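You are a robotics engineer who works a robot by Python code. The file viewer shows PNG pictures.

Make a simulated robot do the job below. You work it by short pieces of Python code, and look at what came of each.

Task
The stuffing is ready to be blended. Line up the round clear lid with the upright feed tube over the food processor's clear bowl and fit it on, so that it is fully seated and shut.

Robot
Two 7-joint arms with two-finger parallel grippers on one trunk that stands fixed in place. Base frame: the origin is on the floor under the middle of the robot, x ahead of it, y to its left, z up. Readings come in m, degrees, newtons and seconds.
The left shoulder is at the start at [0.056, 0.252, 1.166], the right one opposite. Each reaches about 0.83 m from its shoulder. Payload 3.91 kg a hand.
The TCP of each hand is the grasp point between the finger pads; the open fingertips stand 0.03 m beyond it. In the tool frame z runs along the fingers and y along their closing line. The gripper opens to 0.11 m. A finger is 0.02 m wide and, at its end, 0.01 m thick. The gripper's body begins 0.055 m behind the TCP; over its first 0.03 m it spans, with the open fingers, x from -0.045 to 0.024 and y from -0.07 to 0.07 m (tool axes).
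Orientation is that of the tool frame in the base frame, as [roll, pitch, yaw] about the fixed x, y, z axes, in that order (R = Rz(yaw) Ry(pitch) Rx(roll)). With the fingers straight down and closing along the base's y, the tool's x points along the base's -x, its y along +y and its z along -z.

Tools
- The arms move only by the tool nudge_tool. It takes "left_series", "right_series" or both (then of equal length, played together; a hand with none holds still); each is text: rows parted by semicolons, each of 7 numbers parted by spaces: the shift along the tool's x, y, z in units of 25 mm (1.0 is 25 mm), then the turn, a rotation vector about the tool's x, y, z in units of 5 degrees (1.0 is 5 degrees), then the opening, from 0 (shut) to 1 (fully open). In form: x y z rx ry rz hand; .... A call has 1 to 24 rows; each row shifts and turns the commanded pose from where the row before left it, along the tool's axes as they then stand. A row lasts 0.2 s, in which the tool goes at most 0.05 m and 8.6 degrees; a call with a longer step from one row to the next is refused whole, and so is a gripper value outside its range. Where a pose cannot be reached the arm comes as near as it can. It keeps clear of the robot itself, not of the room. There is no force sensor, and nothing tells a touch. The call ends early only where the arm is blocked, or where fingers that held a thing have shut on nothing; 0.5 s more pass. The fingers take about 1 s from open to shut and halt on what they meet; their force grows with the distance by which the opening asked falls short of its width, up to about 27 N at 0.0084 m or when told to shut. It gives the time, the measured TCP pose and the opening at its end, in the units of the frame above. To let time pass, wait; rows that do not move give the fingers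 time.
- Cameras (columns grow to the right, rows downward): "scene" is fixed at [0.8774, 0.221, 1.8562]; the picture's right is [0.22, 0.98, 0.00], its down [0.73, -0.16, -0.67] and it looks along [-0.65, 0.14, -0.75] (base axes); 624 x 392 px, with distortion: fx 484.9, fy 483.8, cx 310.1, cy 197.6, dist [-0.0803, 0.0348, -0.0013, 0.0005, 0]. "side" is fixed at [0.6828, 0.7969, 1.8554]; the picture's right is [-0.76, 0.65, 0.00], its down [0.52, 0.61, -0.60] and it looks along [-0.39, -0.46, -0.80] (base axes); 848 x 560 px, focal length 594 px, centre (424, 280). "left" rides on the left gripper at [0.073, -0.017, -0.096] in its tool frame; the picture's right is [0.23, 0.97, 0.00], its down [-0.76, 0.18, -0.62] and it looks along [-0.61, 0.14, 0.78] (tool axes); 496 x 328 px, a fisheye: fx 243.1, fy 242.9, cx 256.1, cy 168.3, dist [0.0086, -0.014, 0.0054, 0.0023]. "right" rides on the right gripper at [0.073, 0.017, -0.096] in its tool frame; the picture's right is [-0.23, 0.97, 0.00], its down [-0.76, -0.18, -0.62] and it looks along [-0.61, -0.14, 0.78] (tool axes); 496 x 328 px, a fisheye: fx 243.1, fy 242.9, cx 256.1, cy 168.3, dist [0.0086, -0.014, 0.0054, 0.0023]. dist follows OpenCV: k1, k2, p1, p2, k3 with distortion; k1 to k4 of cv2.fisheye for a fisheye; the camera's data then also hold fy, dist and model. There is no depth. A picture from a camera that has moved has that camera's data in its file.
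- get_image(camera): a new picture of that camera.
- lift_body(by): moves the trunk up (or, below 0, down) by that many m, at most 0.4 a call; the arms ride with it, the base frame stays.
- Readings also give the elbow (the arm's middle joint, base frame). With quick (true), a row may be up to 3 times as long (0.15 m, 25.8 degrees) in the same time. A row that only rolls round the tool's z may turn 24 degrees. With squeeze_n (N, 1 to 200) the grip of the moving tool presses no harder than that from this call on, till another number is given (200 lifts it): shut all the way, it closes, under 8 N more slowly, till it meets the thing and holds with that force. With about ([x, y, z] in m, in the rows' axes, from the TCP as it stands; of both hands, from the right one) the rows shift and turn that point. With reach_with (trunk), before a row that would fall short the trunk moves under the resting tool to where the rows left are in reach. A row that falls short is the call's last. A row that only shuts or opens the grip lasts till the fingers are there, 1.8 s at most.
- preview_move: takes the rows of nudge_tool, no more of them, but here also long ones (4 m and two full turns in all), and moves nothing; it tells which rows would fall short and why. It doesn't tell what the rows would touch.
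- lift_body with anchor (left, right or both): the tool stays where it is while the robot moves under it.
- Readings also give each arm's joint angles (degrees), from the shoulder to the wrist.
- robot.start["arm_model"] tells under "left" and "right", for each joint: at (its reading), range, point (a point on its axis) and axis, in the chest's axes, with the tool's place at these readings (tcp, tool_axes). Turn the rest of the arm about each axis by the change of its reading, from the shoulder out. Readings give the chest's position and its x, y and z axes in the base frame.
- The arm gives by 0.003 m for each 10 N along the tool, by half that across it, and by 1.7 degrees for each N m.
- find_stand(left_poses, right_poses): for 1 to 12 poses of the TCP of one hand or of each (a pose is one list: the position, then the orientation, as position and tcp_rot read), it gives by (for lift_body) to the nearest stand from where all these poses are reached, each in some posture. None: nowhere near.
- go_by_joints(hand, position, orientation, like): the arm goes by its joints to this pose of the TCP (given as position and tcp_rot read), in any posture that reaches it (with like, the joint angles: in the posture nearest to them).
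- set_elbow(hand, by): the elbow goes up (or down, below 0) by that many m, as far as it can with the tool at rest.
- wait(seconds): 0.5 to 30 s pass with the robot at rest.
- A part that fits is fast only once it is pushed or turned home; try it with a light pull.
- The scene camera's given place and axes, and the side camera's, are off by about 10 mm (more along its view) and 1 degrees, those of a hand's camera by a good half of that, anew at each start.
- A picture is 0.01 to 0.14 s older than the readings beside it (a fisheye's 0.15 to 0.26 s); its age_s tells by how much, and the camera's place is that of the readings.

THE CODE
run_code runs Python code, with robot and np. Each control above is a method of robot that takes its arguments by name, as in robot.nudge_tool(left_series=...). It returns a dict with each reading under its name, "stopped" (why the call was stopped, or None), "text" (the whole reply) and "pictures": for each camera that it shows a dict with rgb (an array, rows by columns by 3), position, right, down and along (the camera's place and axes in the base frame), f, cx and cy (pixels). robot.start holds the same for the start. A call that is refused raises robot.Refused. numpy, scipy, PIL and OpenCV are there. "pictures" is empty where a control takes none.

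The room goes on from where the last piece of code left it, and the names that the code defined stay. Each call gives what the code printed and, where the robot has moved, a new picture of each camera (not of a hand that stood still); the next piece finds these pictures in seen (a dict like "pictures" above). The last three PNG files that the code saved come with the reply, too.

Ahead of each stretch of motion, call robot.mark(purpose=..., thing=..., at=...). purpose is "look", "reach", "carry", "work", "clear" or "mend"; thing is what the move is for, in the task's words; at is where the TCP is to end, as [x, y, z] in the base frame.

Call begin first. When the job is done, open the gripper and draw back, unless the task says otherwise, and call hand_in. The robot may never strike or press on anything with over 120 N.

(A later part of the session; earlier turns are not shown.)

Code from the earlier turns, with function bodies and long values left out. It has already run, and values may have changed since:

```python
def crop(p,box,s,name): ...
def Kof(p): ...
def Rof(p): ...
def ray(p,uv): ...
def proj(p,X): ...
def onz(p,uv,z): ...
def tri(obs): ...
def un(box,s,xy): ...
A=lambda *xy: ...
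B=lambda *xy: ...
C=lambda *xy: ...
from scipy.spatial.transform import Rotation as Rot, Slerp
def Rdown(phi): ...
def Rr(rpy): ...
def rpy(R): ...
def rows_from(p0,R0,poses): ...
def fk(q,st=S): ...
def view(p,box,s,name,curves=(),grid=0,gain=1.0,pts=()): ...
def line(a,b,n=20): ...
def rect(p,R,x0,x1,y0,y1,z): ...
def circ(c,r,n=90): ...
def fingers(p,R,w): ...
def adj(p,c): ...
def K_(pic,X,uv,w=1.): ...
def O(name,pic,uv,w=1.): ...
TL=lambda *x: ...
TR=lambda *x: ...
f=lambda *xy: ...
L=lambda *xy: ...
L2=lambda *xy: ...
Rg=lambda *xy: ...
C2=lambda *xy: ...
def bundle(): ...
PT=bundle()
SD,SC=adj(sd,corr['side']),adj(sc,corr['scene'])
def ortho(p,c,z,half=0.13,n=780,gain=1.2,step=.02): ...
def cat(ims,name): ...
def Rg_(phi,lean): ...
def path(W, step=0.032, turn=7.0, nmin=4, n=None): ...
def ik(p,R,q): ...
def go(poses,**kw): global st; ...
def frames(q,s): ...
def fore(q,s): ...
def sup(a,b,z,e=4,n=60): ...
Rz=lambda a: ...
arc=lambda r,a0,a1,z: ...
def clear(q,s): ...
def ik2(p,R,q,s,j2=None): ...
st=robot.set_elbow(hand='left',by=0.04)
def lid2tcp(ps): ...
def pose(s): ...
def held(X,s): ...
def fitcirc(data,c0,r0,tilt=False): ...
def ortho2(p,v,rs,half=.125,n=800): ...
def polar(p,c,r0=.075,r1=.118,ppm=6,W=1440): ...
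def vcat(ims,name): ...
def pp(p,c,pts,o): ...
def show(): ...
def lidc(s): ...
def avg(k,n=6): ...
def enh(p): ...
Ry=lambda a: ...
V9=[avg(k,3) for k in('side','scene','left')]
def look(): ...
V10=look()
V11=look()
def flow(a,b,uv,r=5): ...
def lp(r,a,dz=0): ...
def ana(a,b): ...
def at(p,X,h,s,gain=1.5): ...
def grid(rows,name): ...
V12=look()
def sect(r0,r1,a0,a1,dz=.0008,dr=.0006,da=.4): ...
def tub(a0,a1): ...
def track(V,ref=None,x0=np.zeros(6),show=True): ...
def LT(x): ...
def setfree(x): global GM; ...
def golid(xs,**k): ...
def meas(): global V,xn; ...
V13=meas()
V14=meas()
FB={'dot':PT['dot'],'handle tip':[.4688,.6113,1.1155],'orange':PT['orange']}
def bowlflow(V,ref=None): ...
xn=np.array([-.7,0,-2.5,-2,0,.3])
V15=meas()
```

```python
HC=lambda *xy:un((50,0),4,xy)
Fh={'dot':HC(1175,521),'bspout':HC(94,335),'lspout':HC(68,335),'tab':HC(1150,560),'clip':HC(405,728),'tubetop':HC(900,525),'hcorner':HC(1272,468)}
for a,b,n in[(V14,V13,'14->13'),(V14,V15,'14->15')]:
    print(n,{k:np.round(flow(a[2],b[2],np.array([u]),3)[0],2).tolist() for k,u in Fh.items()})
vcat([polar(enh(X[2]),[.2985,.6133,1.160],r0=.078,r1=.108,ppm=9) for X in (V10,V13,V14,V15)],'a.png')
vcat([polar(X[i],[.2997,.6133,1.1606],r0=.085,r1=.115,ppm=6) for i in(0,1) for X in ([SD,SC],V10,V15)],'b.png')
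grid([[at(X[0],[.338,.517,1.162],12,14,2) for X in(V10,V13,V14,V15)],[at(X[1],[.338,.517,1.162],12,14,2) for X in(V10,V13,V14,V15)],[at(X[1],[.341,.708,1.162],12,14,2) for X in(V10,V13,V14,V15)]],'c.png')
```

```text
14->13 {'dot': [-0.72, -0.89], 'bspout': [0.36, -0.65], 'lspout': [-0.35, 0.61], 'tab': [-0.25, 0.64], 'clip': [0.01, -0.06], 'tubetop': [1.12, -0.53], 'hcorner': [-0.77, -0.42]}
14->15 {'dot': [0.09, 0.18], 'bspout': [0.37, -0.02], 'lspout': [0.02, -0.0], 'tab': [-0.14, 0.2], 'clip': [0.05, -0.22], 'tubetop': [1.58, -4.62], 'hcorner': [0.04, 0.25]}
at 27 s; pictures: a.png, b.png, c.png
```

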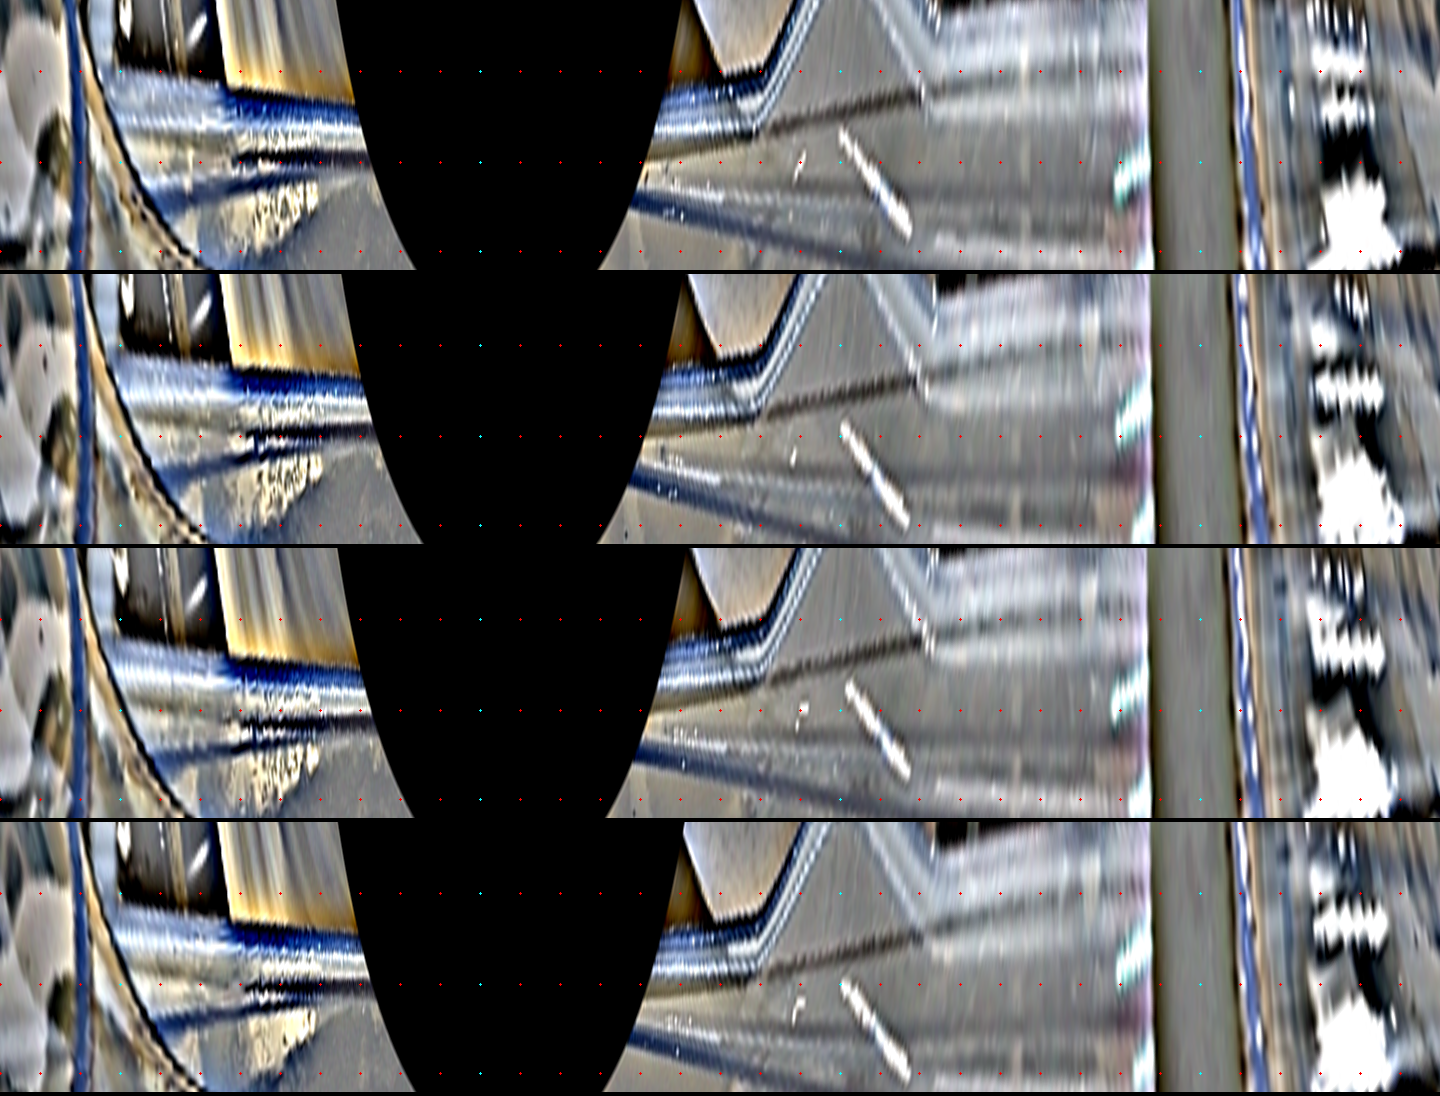

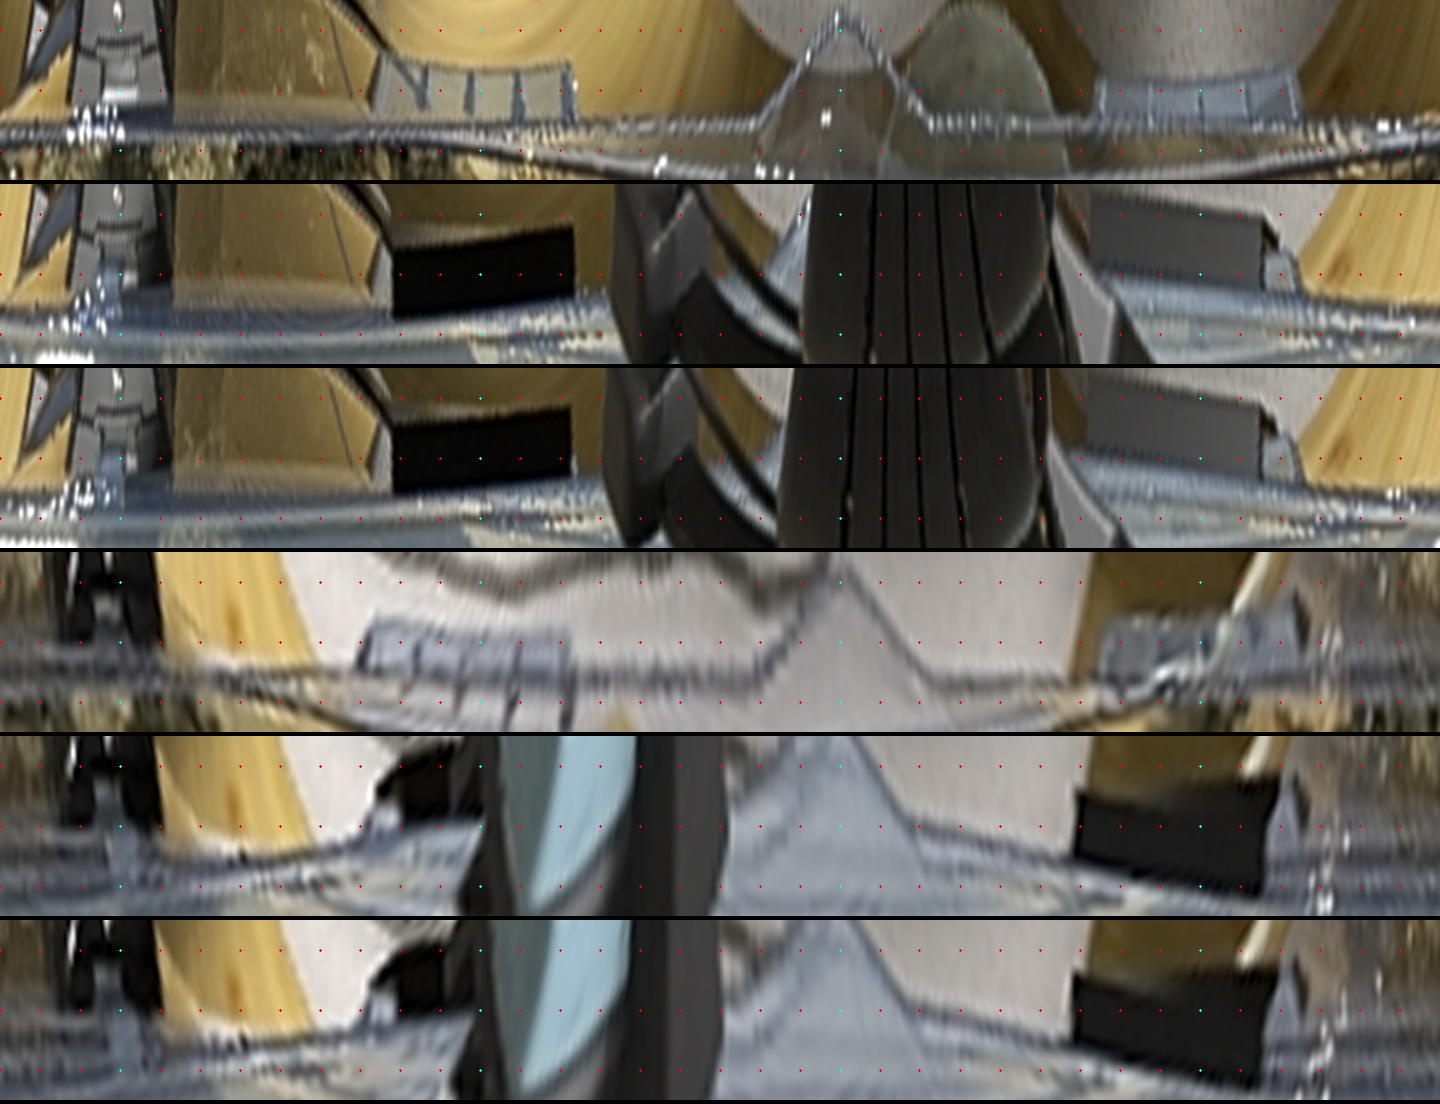

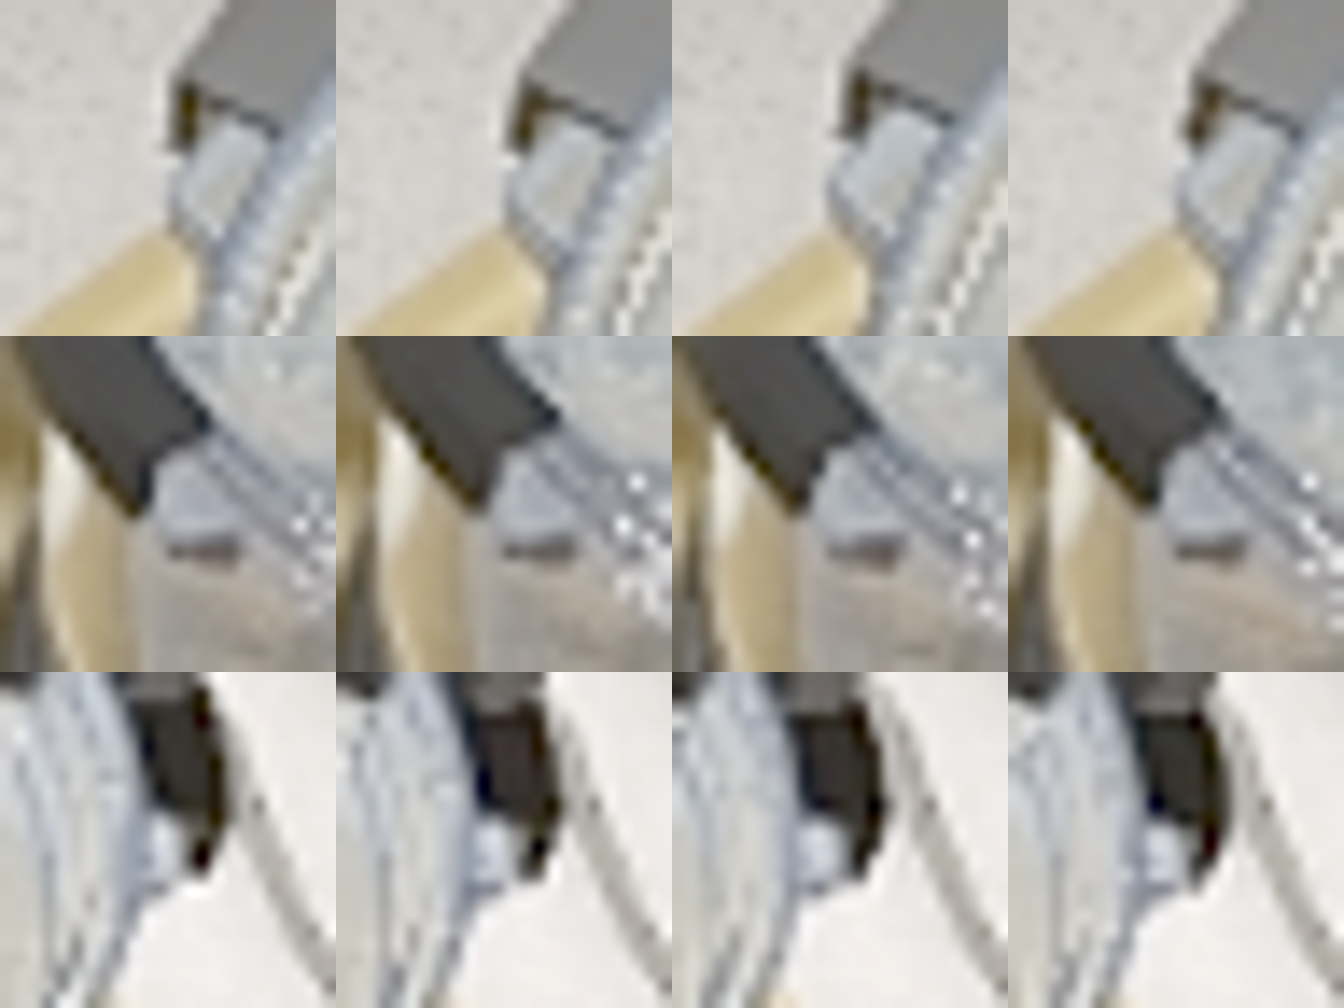

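```python
robot.mark(purpose='work',thing='clear lid: press it home on the bowl',at=[.345,.614,1.212])
golid([[-.5,.5,-5,-1.8,-.2,.1],[-.4,.5,-7.5,-1.3,-.3,.1],[-.3,.5,-10,-.8,-.4,.1],[-.3,.5,-11.5,-.3,-.5,.1],[-.3,.5,-12.5,.1,-.6,.1]]);
V16=meas();bowlflow(V16);st16=st
view(V16[2],(50,0,400,230),4,'c.png')
```

```text
time: 28.2
left_position: [0.3444, 0.6152, 1.2154]
left_tcp_rot: [-179.9, 9.3, 90.0]
left_gripper_width: 0.0517
left_joint angles: [29.3, 127.6, -13.7, 75.3, -43.4, 96.8, 70.8]
left_elbow: [0.0646, 0.5203, 1.3652]
right_position: [0.3651, 0.0046, 1.3449]
right_tcp_rot: [180.0, 0.0, -180.0]
right_gripper_width: 0.1101
right_joint angles: [153.8, 6.4, -74.8, 74.9, -52.9, 115.2, -97.3]
right_elbow: [0.3084, -0.2618, 1.3868]
left joints allow a turn about the tool's z of: [250.0, -120.0]
trunk travel left (down, up): [-0.427, 0.087]
chest position: [0.0377, -0.0011, 1.174]
chest axes: [[0.9149, 0.0002, -0.4038], [0.0, 1.0, 0.0004], [0.4038, -0.0004, 0.9149]]
err mm [-0.5611  1.0518  9.9284] deg [-0.7487  0.4673  0.3902]
mm [-0.87 -0.1  -2.  ] deg [-1.09 -0.36  0.24] cost 0.33
dot [-0.12 -0.98 -0.1 ]; handle tip [-0.05 -0.52 -0.15]; orange [ 0.15 -0.13  0.23]; foot px [[0.27, -0.1], [-0.11, -0.11], [-0.21, 0.04]] [[-0.07, -0.01], [-0.1, -0.08], [-0.44, 0.13]]
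at 29 s; pictures: scene, side, a.png, c.png
```

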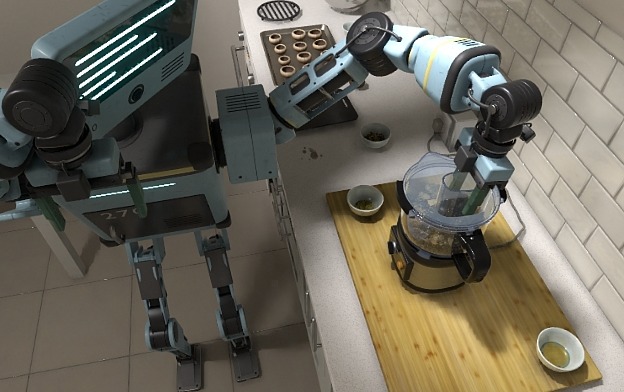

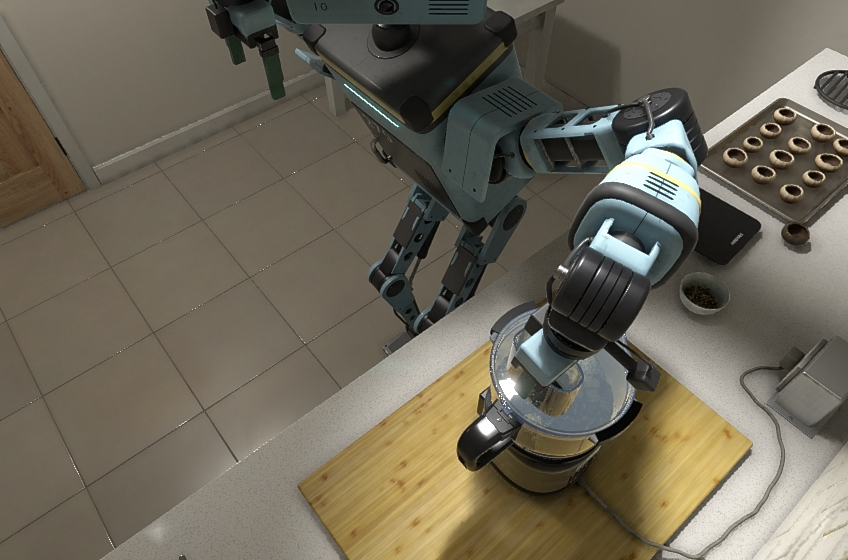

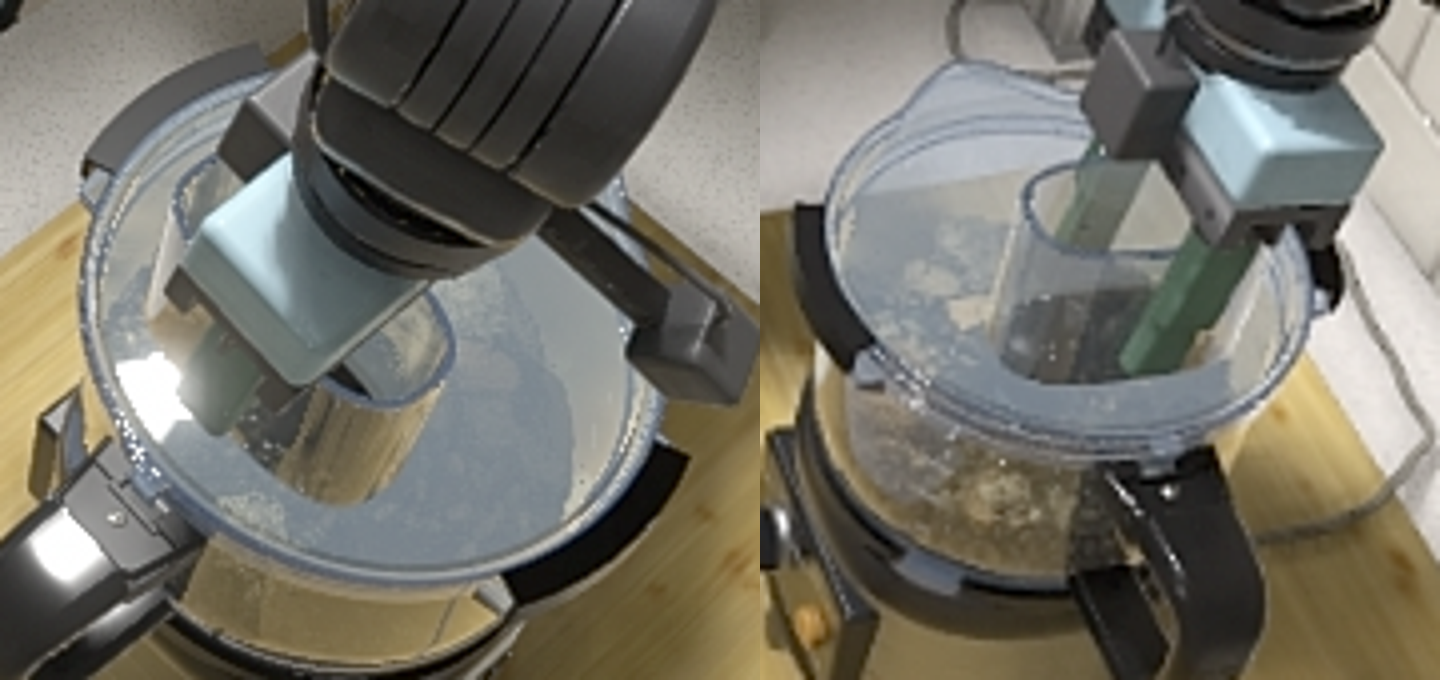

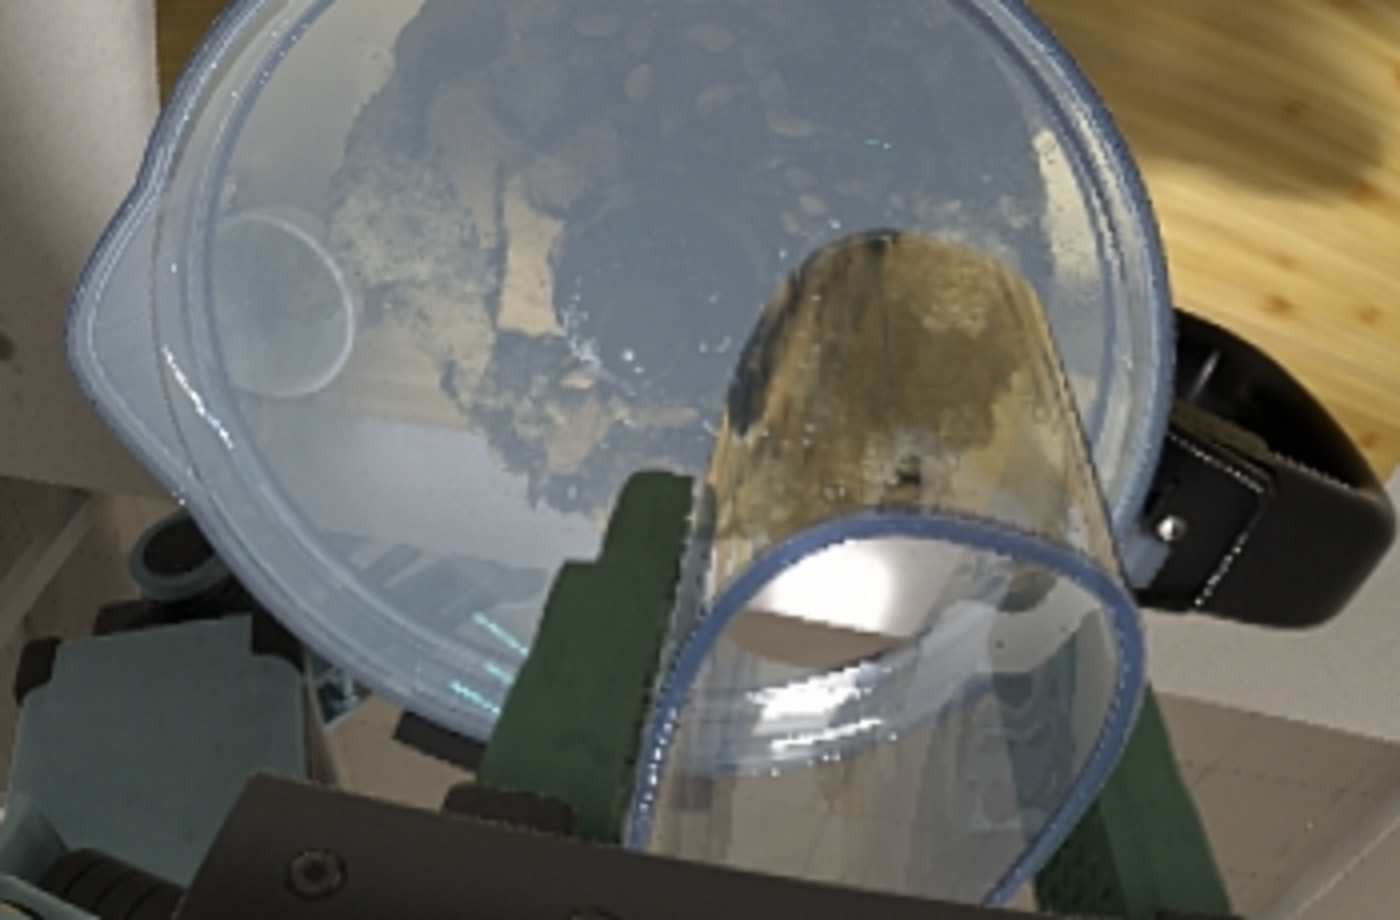

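```python
def setgrip(x,e=(.2,0,.9),er=(-.08,.17,.15)):
    global GM
    p,R=pose(st);T=np.eye(4);T[:3,:3]=Rot.from_rotvec(-np.array(er),degrees=True).as_matrix()@R;T[:3,3]=p-np.array(e)/1000;GM=np.linalg.inv(LT(x))@T
setgrip(xn)
robot.mark(purpose='work',thing='clear lid: check it with a light pull',at=[.345,.616,1.217])
golid([[-.8,.6,z,-1.3,-.2,.2] for z in(-9,-6,-3,-1,.7)]);
V17=meas();bowlflow(V17);st17=st
view(V17[2],(50,0,400,230),4,'c.png')
```

```text
time: 30.2
left_position: [0.3448, 0.6164, 1.2169]
left_tcp_rot: [179.7, 9.6, 90.0]
left_gripper_width: 0.0517
left_joint angles: [29.8, 127.6, -13.9, 75.3, -43.2, 96.9, 70.7]
left_elbow: [0.0649, 0.519, 1.3645]
right_position: [0.3654, 0.0063, 1.3439]
right_tcp_rot: [180.0, 0.1, -180.0]
right_gripper_width: 0.1101
right_joint angles: [153.9, 6.3, -74.8, 74.8, -52.9, 115.3, -97.4]
right_elbow: [0.3075, -0.2602, 1.3866]
left joints allow a turn about the tool's z of: [250.0, -120.0]
trunk travel left (down, up): [-0.427, 0.087]
chest position: [0.0374, -0.0004, 1.1734]
chest axes: [[0.9144, -0.0001, -0.4047], [0.0, 1.0, -0.0002], [0.4047, 0.0002, 0.9144]]
err mm [ 0.4031  0.3684 -0.1718] deg [-0.1715 -0.3828  0.259 ]
mm [-0.97  0.32 -1.5 ] deg [-1.51 -0.76  0.15] cost 0.33
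dot [-0.22 -0.83 -0.28]; handle tip [-0.14 -0.46 -0.36]; orange [-0.02 -0.03  0.03]; foot px [[0.23, -0.04], [-0.06, -0.03], [-0.06, -0.07]] [[0.03, -0.02], [-0.05, -0.05], [-0.41, 0.17]]
at 30 s; pictures: scene, side, a.png, c.png
```

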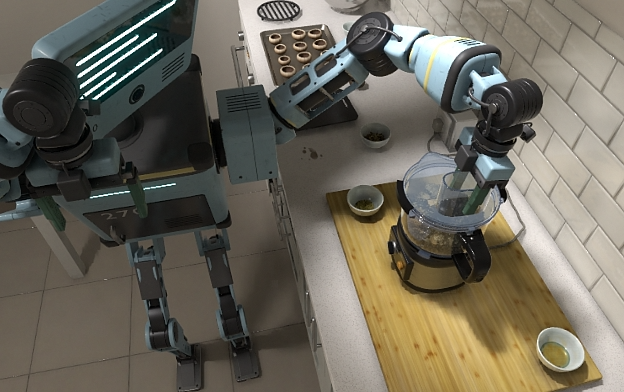

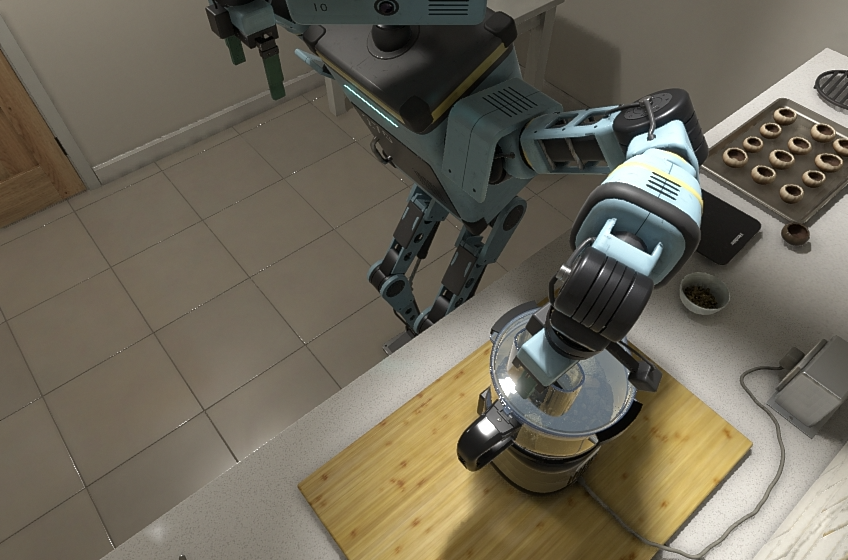

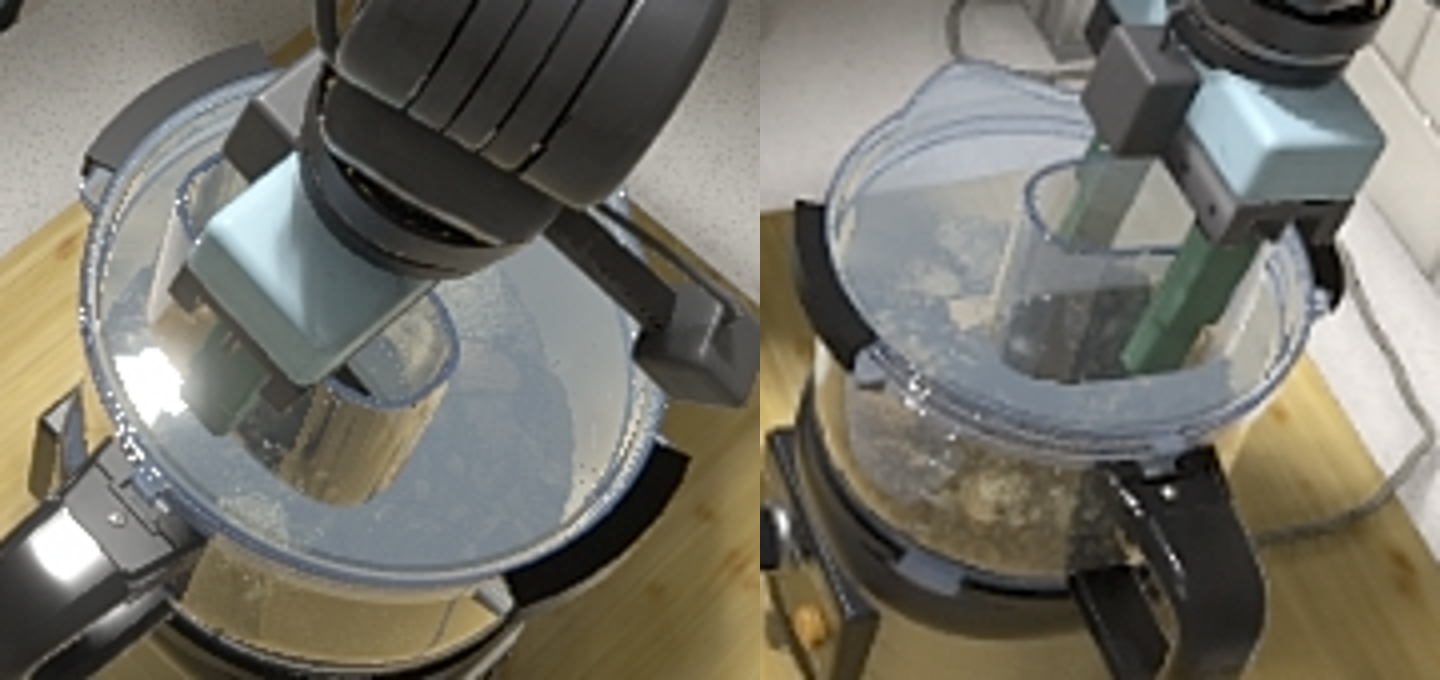

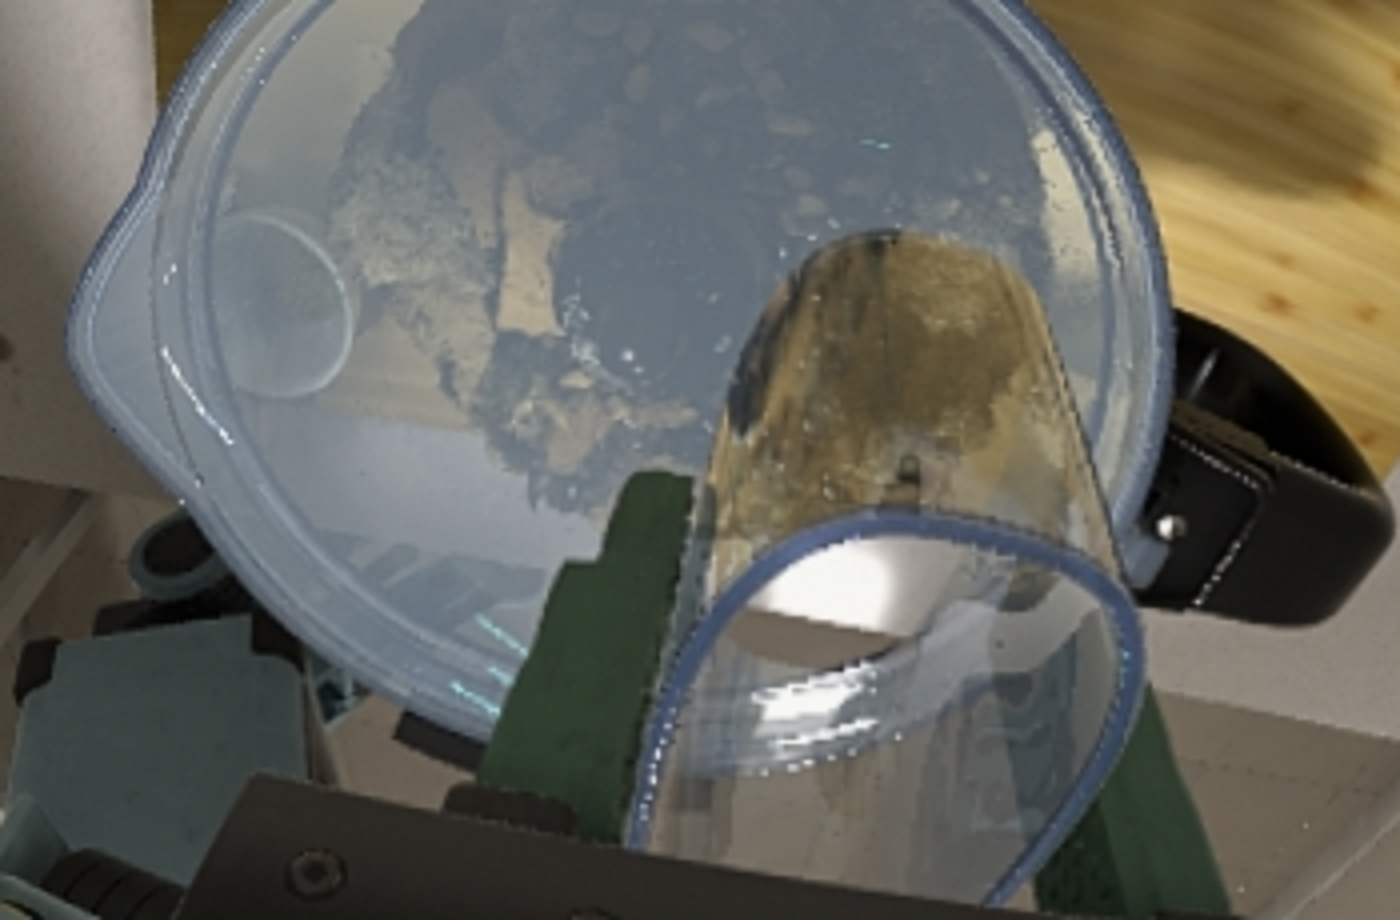

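```python
robot.mark(purpose='work',thing="clear lid: hook its wall-side clip under the lug",at=[.345,.615,1.216])
golid([[-.7,.8,-.8,-1.9,-.6,.2],[-.7,.8,-2.2,-2.2,-.85,.2],[-.7,.2,-2.2,-2.2,-.85,.2],[-.7,-.6,-2.2,-2.2,-.85,.2],[-.7,-1.3,-2.2,-2.2,-.85,.2]]);
V18=meas();bowlflow(V18);st18=st
view(V18[2],(50,0,400,230),4,'c.png')
```

```text
time: 31.4
left_position: [0.3448, 0.6162, 1.2164]
left_tcp_rot: [179.9, 9.5, 89.8]
left_gripper_width: 0.0517
left_joint angles: [29.6, 127.6, -13.9, 75.3, -43.3, 96.9, 70.6]
left_elbow: [0.0649, 0.519, 1.3645]
right_position: [0.3654, 0.0059, 1.3436]
right_tcp_rot: [180.0, 0.0, -180.0]
right_gripper_width: 0.1101
right_joint angles: [153.8, 6.3, -74.8, 74.9, -52.9, 115.2, -97.4]
right_elbow: [0.3075, -0.2602, 1.3866]
left joints allow a turn about the tool's z of: [250.0, -120.0]
trunk travel left (down, up): [-0.427, 0.087]
chest position: [0.0372, -0.0007, 1.1735]
chest axes: [[0.9146, 0.0, -0.4044], [0.0, 1.0, 0.0001], [0.4044, -0.0001, 0.9146]]
err mm [0.8288 1.339  1.7619] deg [0.8273 0.4661 0.021 ]
mm [-1.09  0.25 -1.98] deg [-1.32 -0.59  0.1 ] cost 0.33
dot [-0.22 -0.87 -0.22]; handle tip [-0.16 -0.45 -0.39]; orange [-0.03 -0.02  0.03]; foot px [[0.25, -0.05], [-0.01, 0.02], [-0.07, -0.03]] [[0.11, -0.0], [-0.05, -0.08], [-0.4, 0.16]]
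at 31 s; pictures: scene, side, a.png, c.png
```

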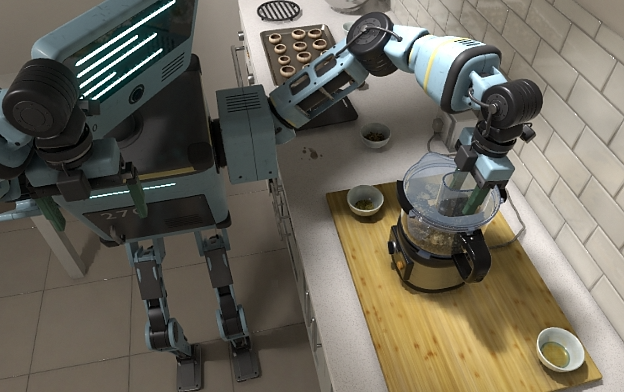

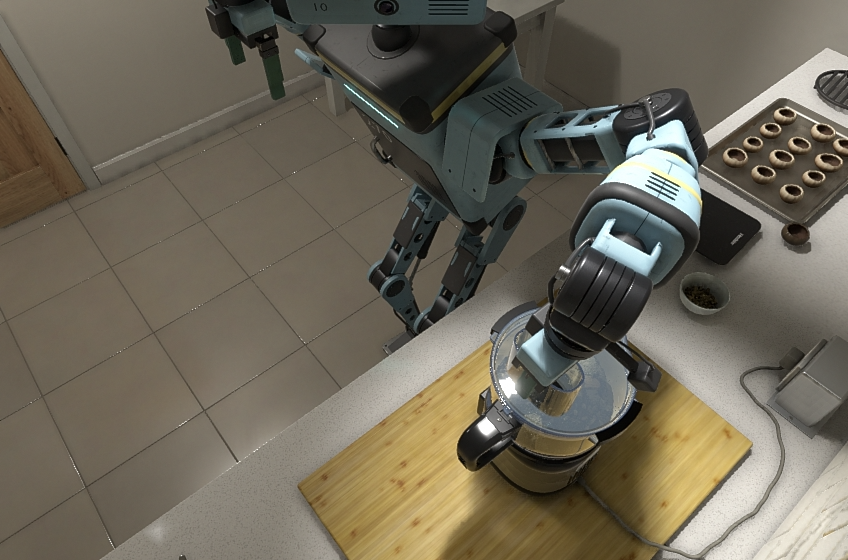

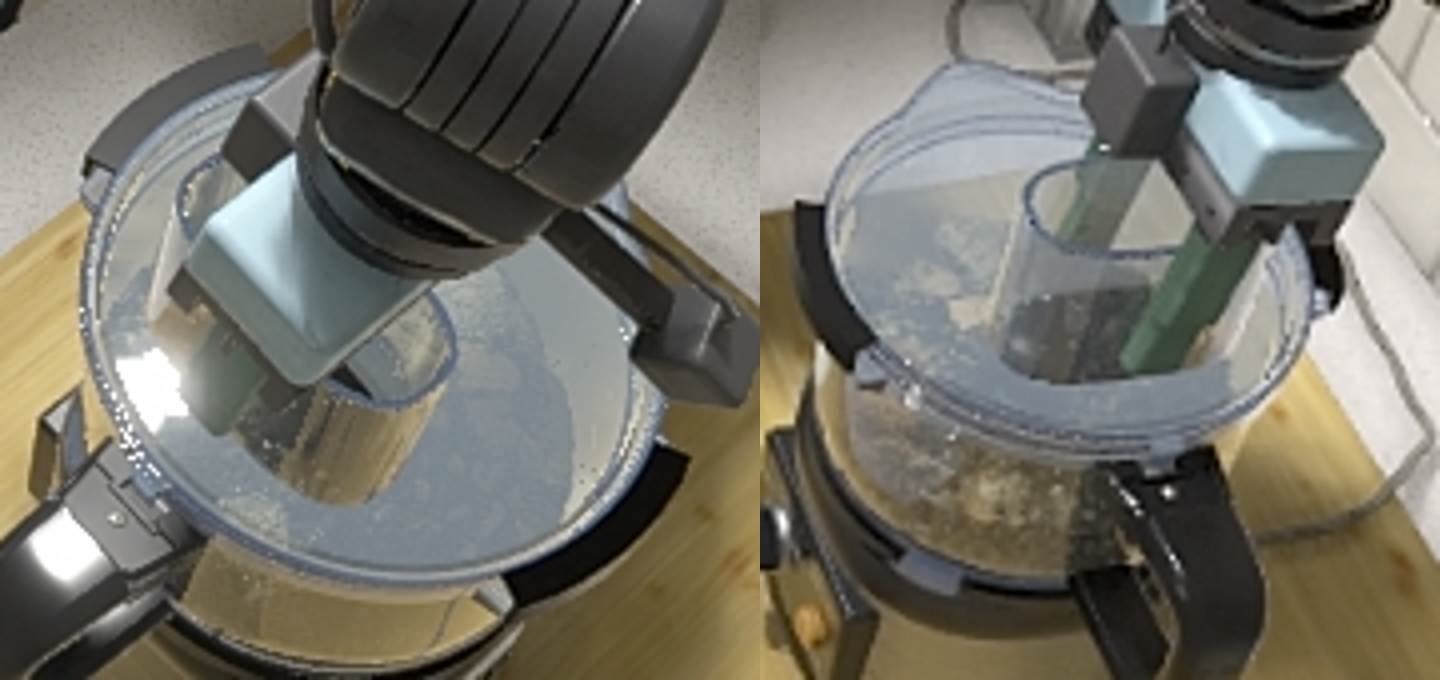

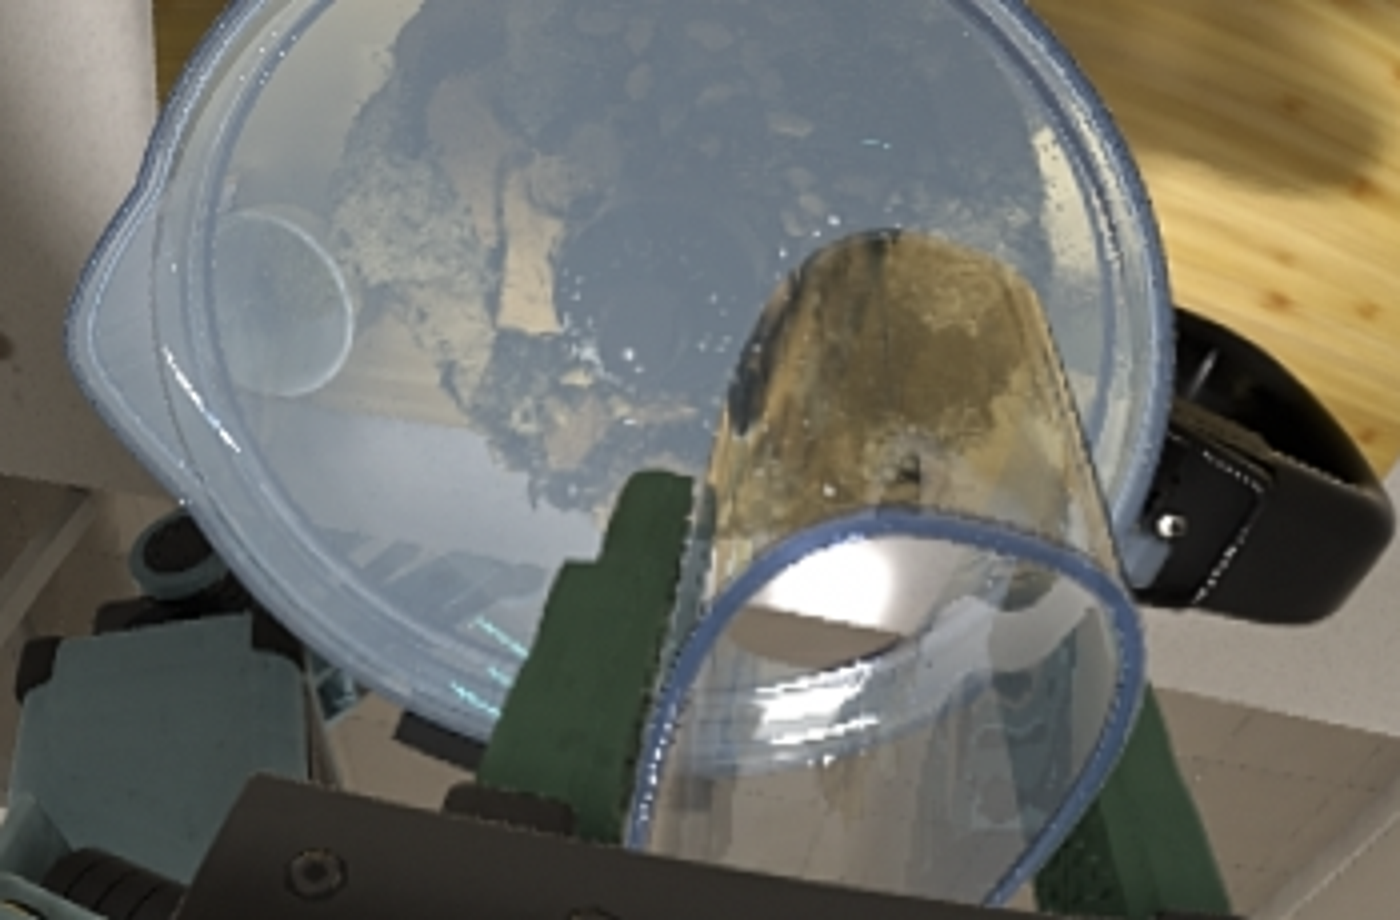

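```python
robot.mark(purpose='work',thing='clear lid: check it with a light pull',at=[.345,.616,1.22])
golid([[-.8,0,-1,-1.7,-.6,.2]]+[[-.8,.6,z,-1.3,-.4,.2] for z in(.7,2.3,3.7)]);
V19=meas();bowlflow(V19);st19=st
view(V19[2],(50,0,400,230),4,'c.png')
```

```text
time: 32.5
left_position: [0.3439, 0.6155, 1.2189]
left_tcp_rot: [179.4, 10.3, 89.9]
left_gripper_width: 0.0517
left_joint angles: [29.9, 127.4, -13.8, 74.7, -42.7, 97.3, 70.5]
left_elbow: [0.0644, 0.52, 1.3615]
right_position: [0.3657, 0.0066, 1.3436]
right_tcp_rot: [180.0, 0.0, -180.0]
right_gripper_width: 0.1101
right_joint angles: [153.9, 6.3, -74.8, 74.8, -52.9, 115.3, -97.4]
right_elbow: [0.3075, -0.2602, 1.3866]
left joints allow a turn about the tool's z of: [250.0, -120.0]
trunk travel left (down, up): [-0.427, 0.087]
chest position: [0.0375, -0.0001, 1.1734]
chest axes: [[0.9144, -0.0002, -0.4048], [0.0, 1.0, -0.0005], [0.4048, 0.0004, 0.9144]]
err mm [-0.3361 -0.5331 -1.3262] deg [-0.8732 -0.476   0.2089]
mm [-0.76  0.33 -0.14] deg [-2.08 -1.18  0.31] cost 0.42
dot [-0.05 -1.03 -0.01]; handle tip [-0.04 -0.73 -0.07]; orange [-0.01 -0.02  0.03]; foot px [[0.19, -0.03], [-0.05, -0.02], [-0.07, -0.05]] [[0.08, -0.01], [-0.05, -0.07], [-0.39, 0.16]]
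at 33 s; pictures: scene, side, a.png, c.png
```

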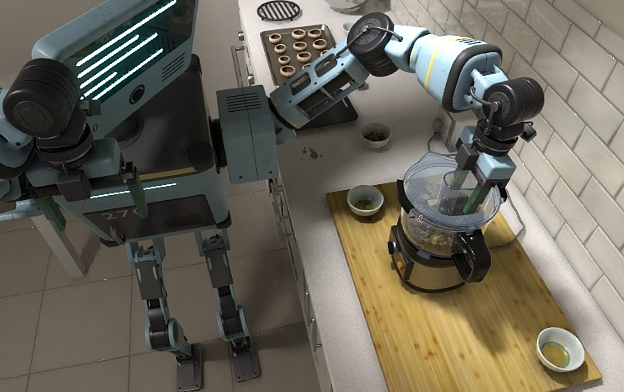

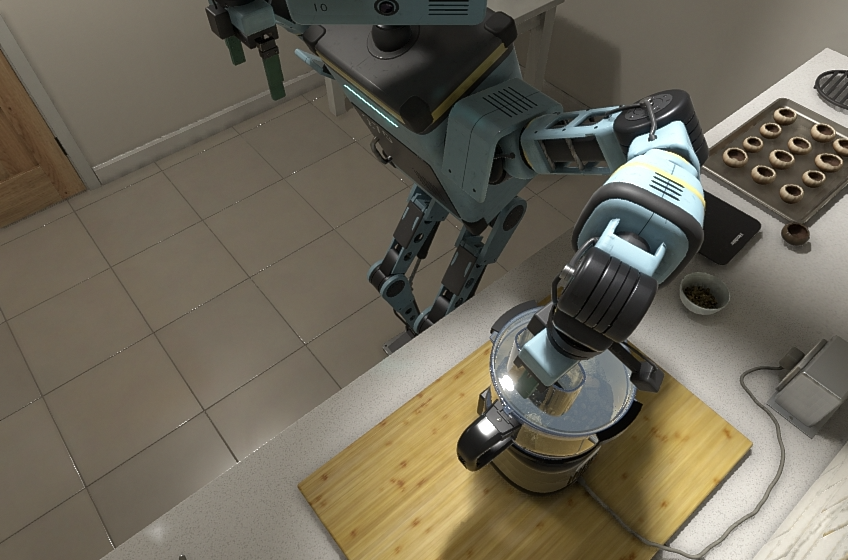

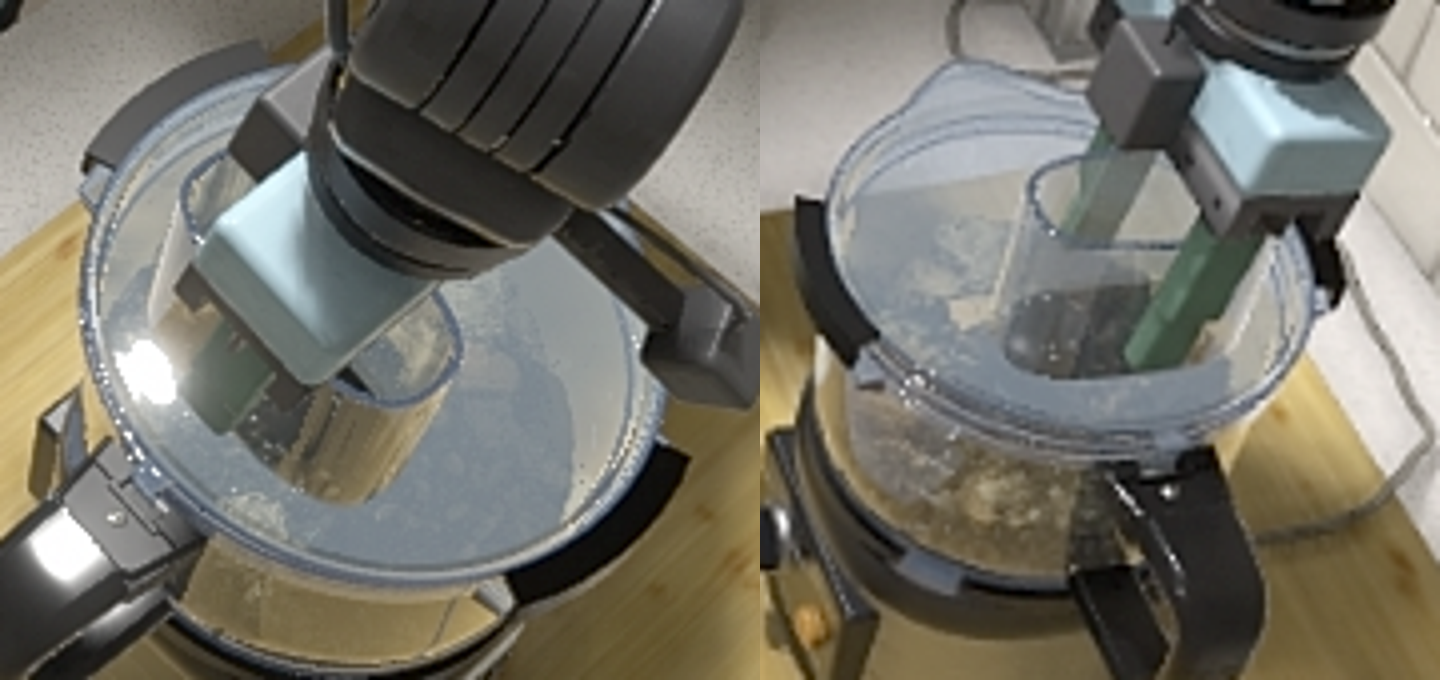

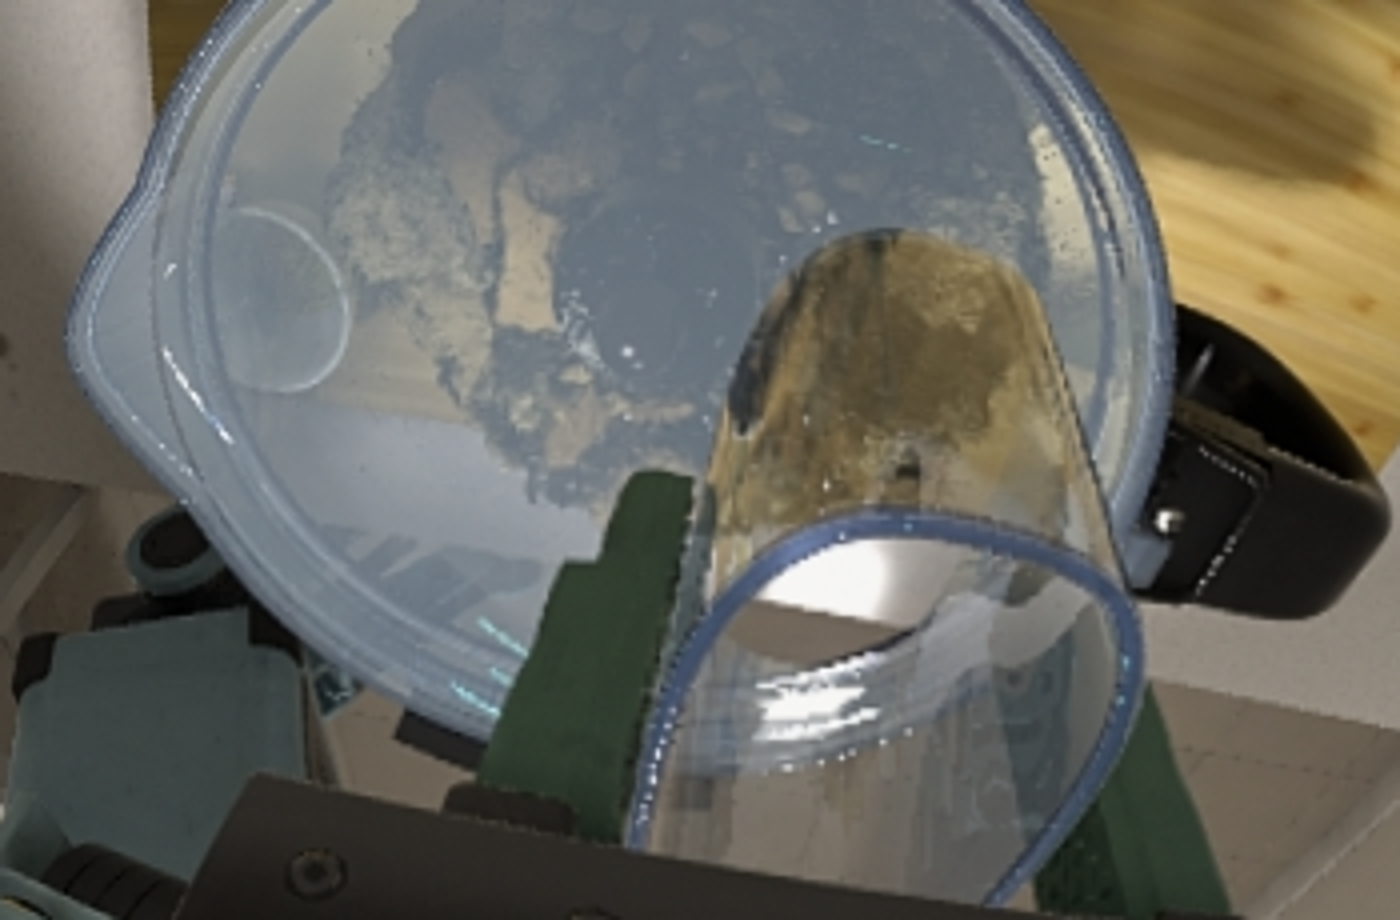

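```python
robot.mark(purpose='mend',thing='clear lid: turn it until the near clip drops past its lug',at=[.345,.618,1.215])
golid([[-.7,.6,1,-1.3,-.5,.2],[-.7,.6,-2,-1.3,-.6,.2],[-.7,.5,-3.8,-1.1,-.7,.5]]+[[-.7,.4,-3.8,-1.0,-.7,a] for a in(1.3,2.1,3,4)]);
xn=np.array([-.9,.3,-2,-1.3,-.6,3]);V20=meas();bowlflow(V20);st20=st
view(V20[2],(50,0,400,230),4,'c.png')
```

```text
time: 34.1
left_position: [0.3457, 0.6169, 1.2161]
left_tcp_rot: [-179.8, 9.3, 92.4]
left_gripper_width: 0.0517
left_joint angles: [29.5, 127.9, -14.4, 75.1, -42.9, 96.4, 72.5]
left_elbow: [0.0646, 0.5197, 1.3677]
right_position: [0.3645, 0.0046, 1.3433]
right_tcp_rot: [180.0, 0.0, -180.0]
right_gripper_width: 0.1101
right_joint angles: [153.8, 6.3, -74.8, 74.9, -52.9, 115.2, -97.3]
right_elbow: [0.3088, -0.2563, 1.3875]
left joints allow a turn about the tool's z of: [260.0, -110.0]
trunk travel left (down, up): [-0.427, 0.087]
chest position: [0.0373, -0.0009, 1.1735]
chest axes: [[0.9145, 0.0001, -0.4045], [0.0, 1.0, 0.0003], [0.4045, -0.0003, 0.9145]]
err mm [ 1.7819 -1.6193  3.1612] deg [-0.1806  0.5663 -1.2285]
mm [-0.86  0.22 -1.98] deg [-1.3  -0.36  2.38] cost 0.57
dot [-0.22 -0.83 -0.15]; handle tip [-0.34 -0.4  -0.93]; orange [-0.05 -0.02  0.05]; foot px [[0.22, -0.05], [-0.06, -0.03], [-0.06, -0.01]] [[-0.03, -0.01], [-0.06, -0.08], [-0.4, 0.15]]
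at 34 s; pictures: scene, side, a.png, c.png
```

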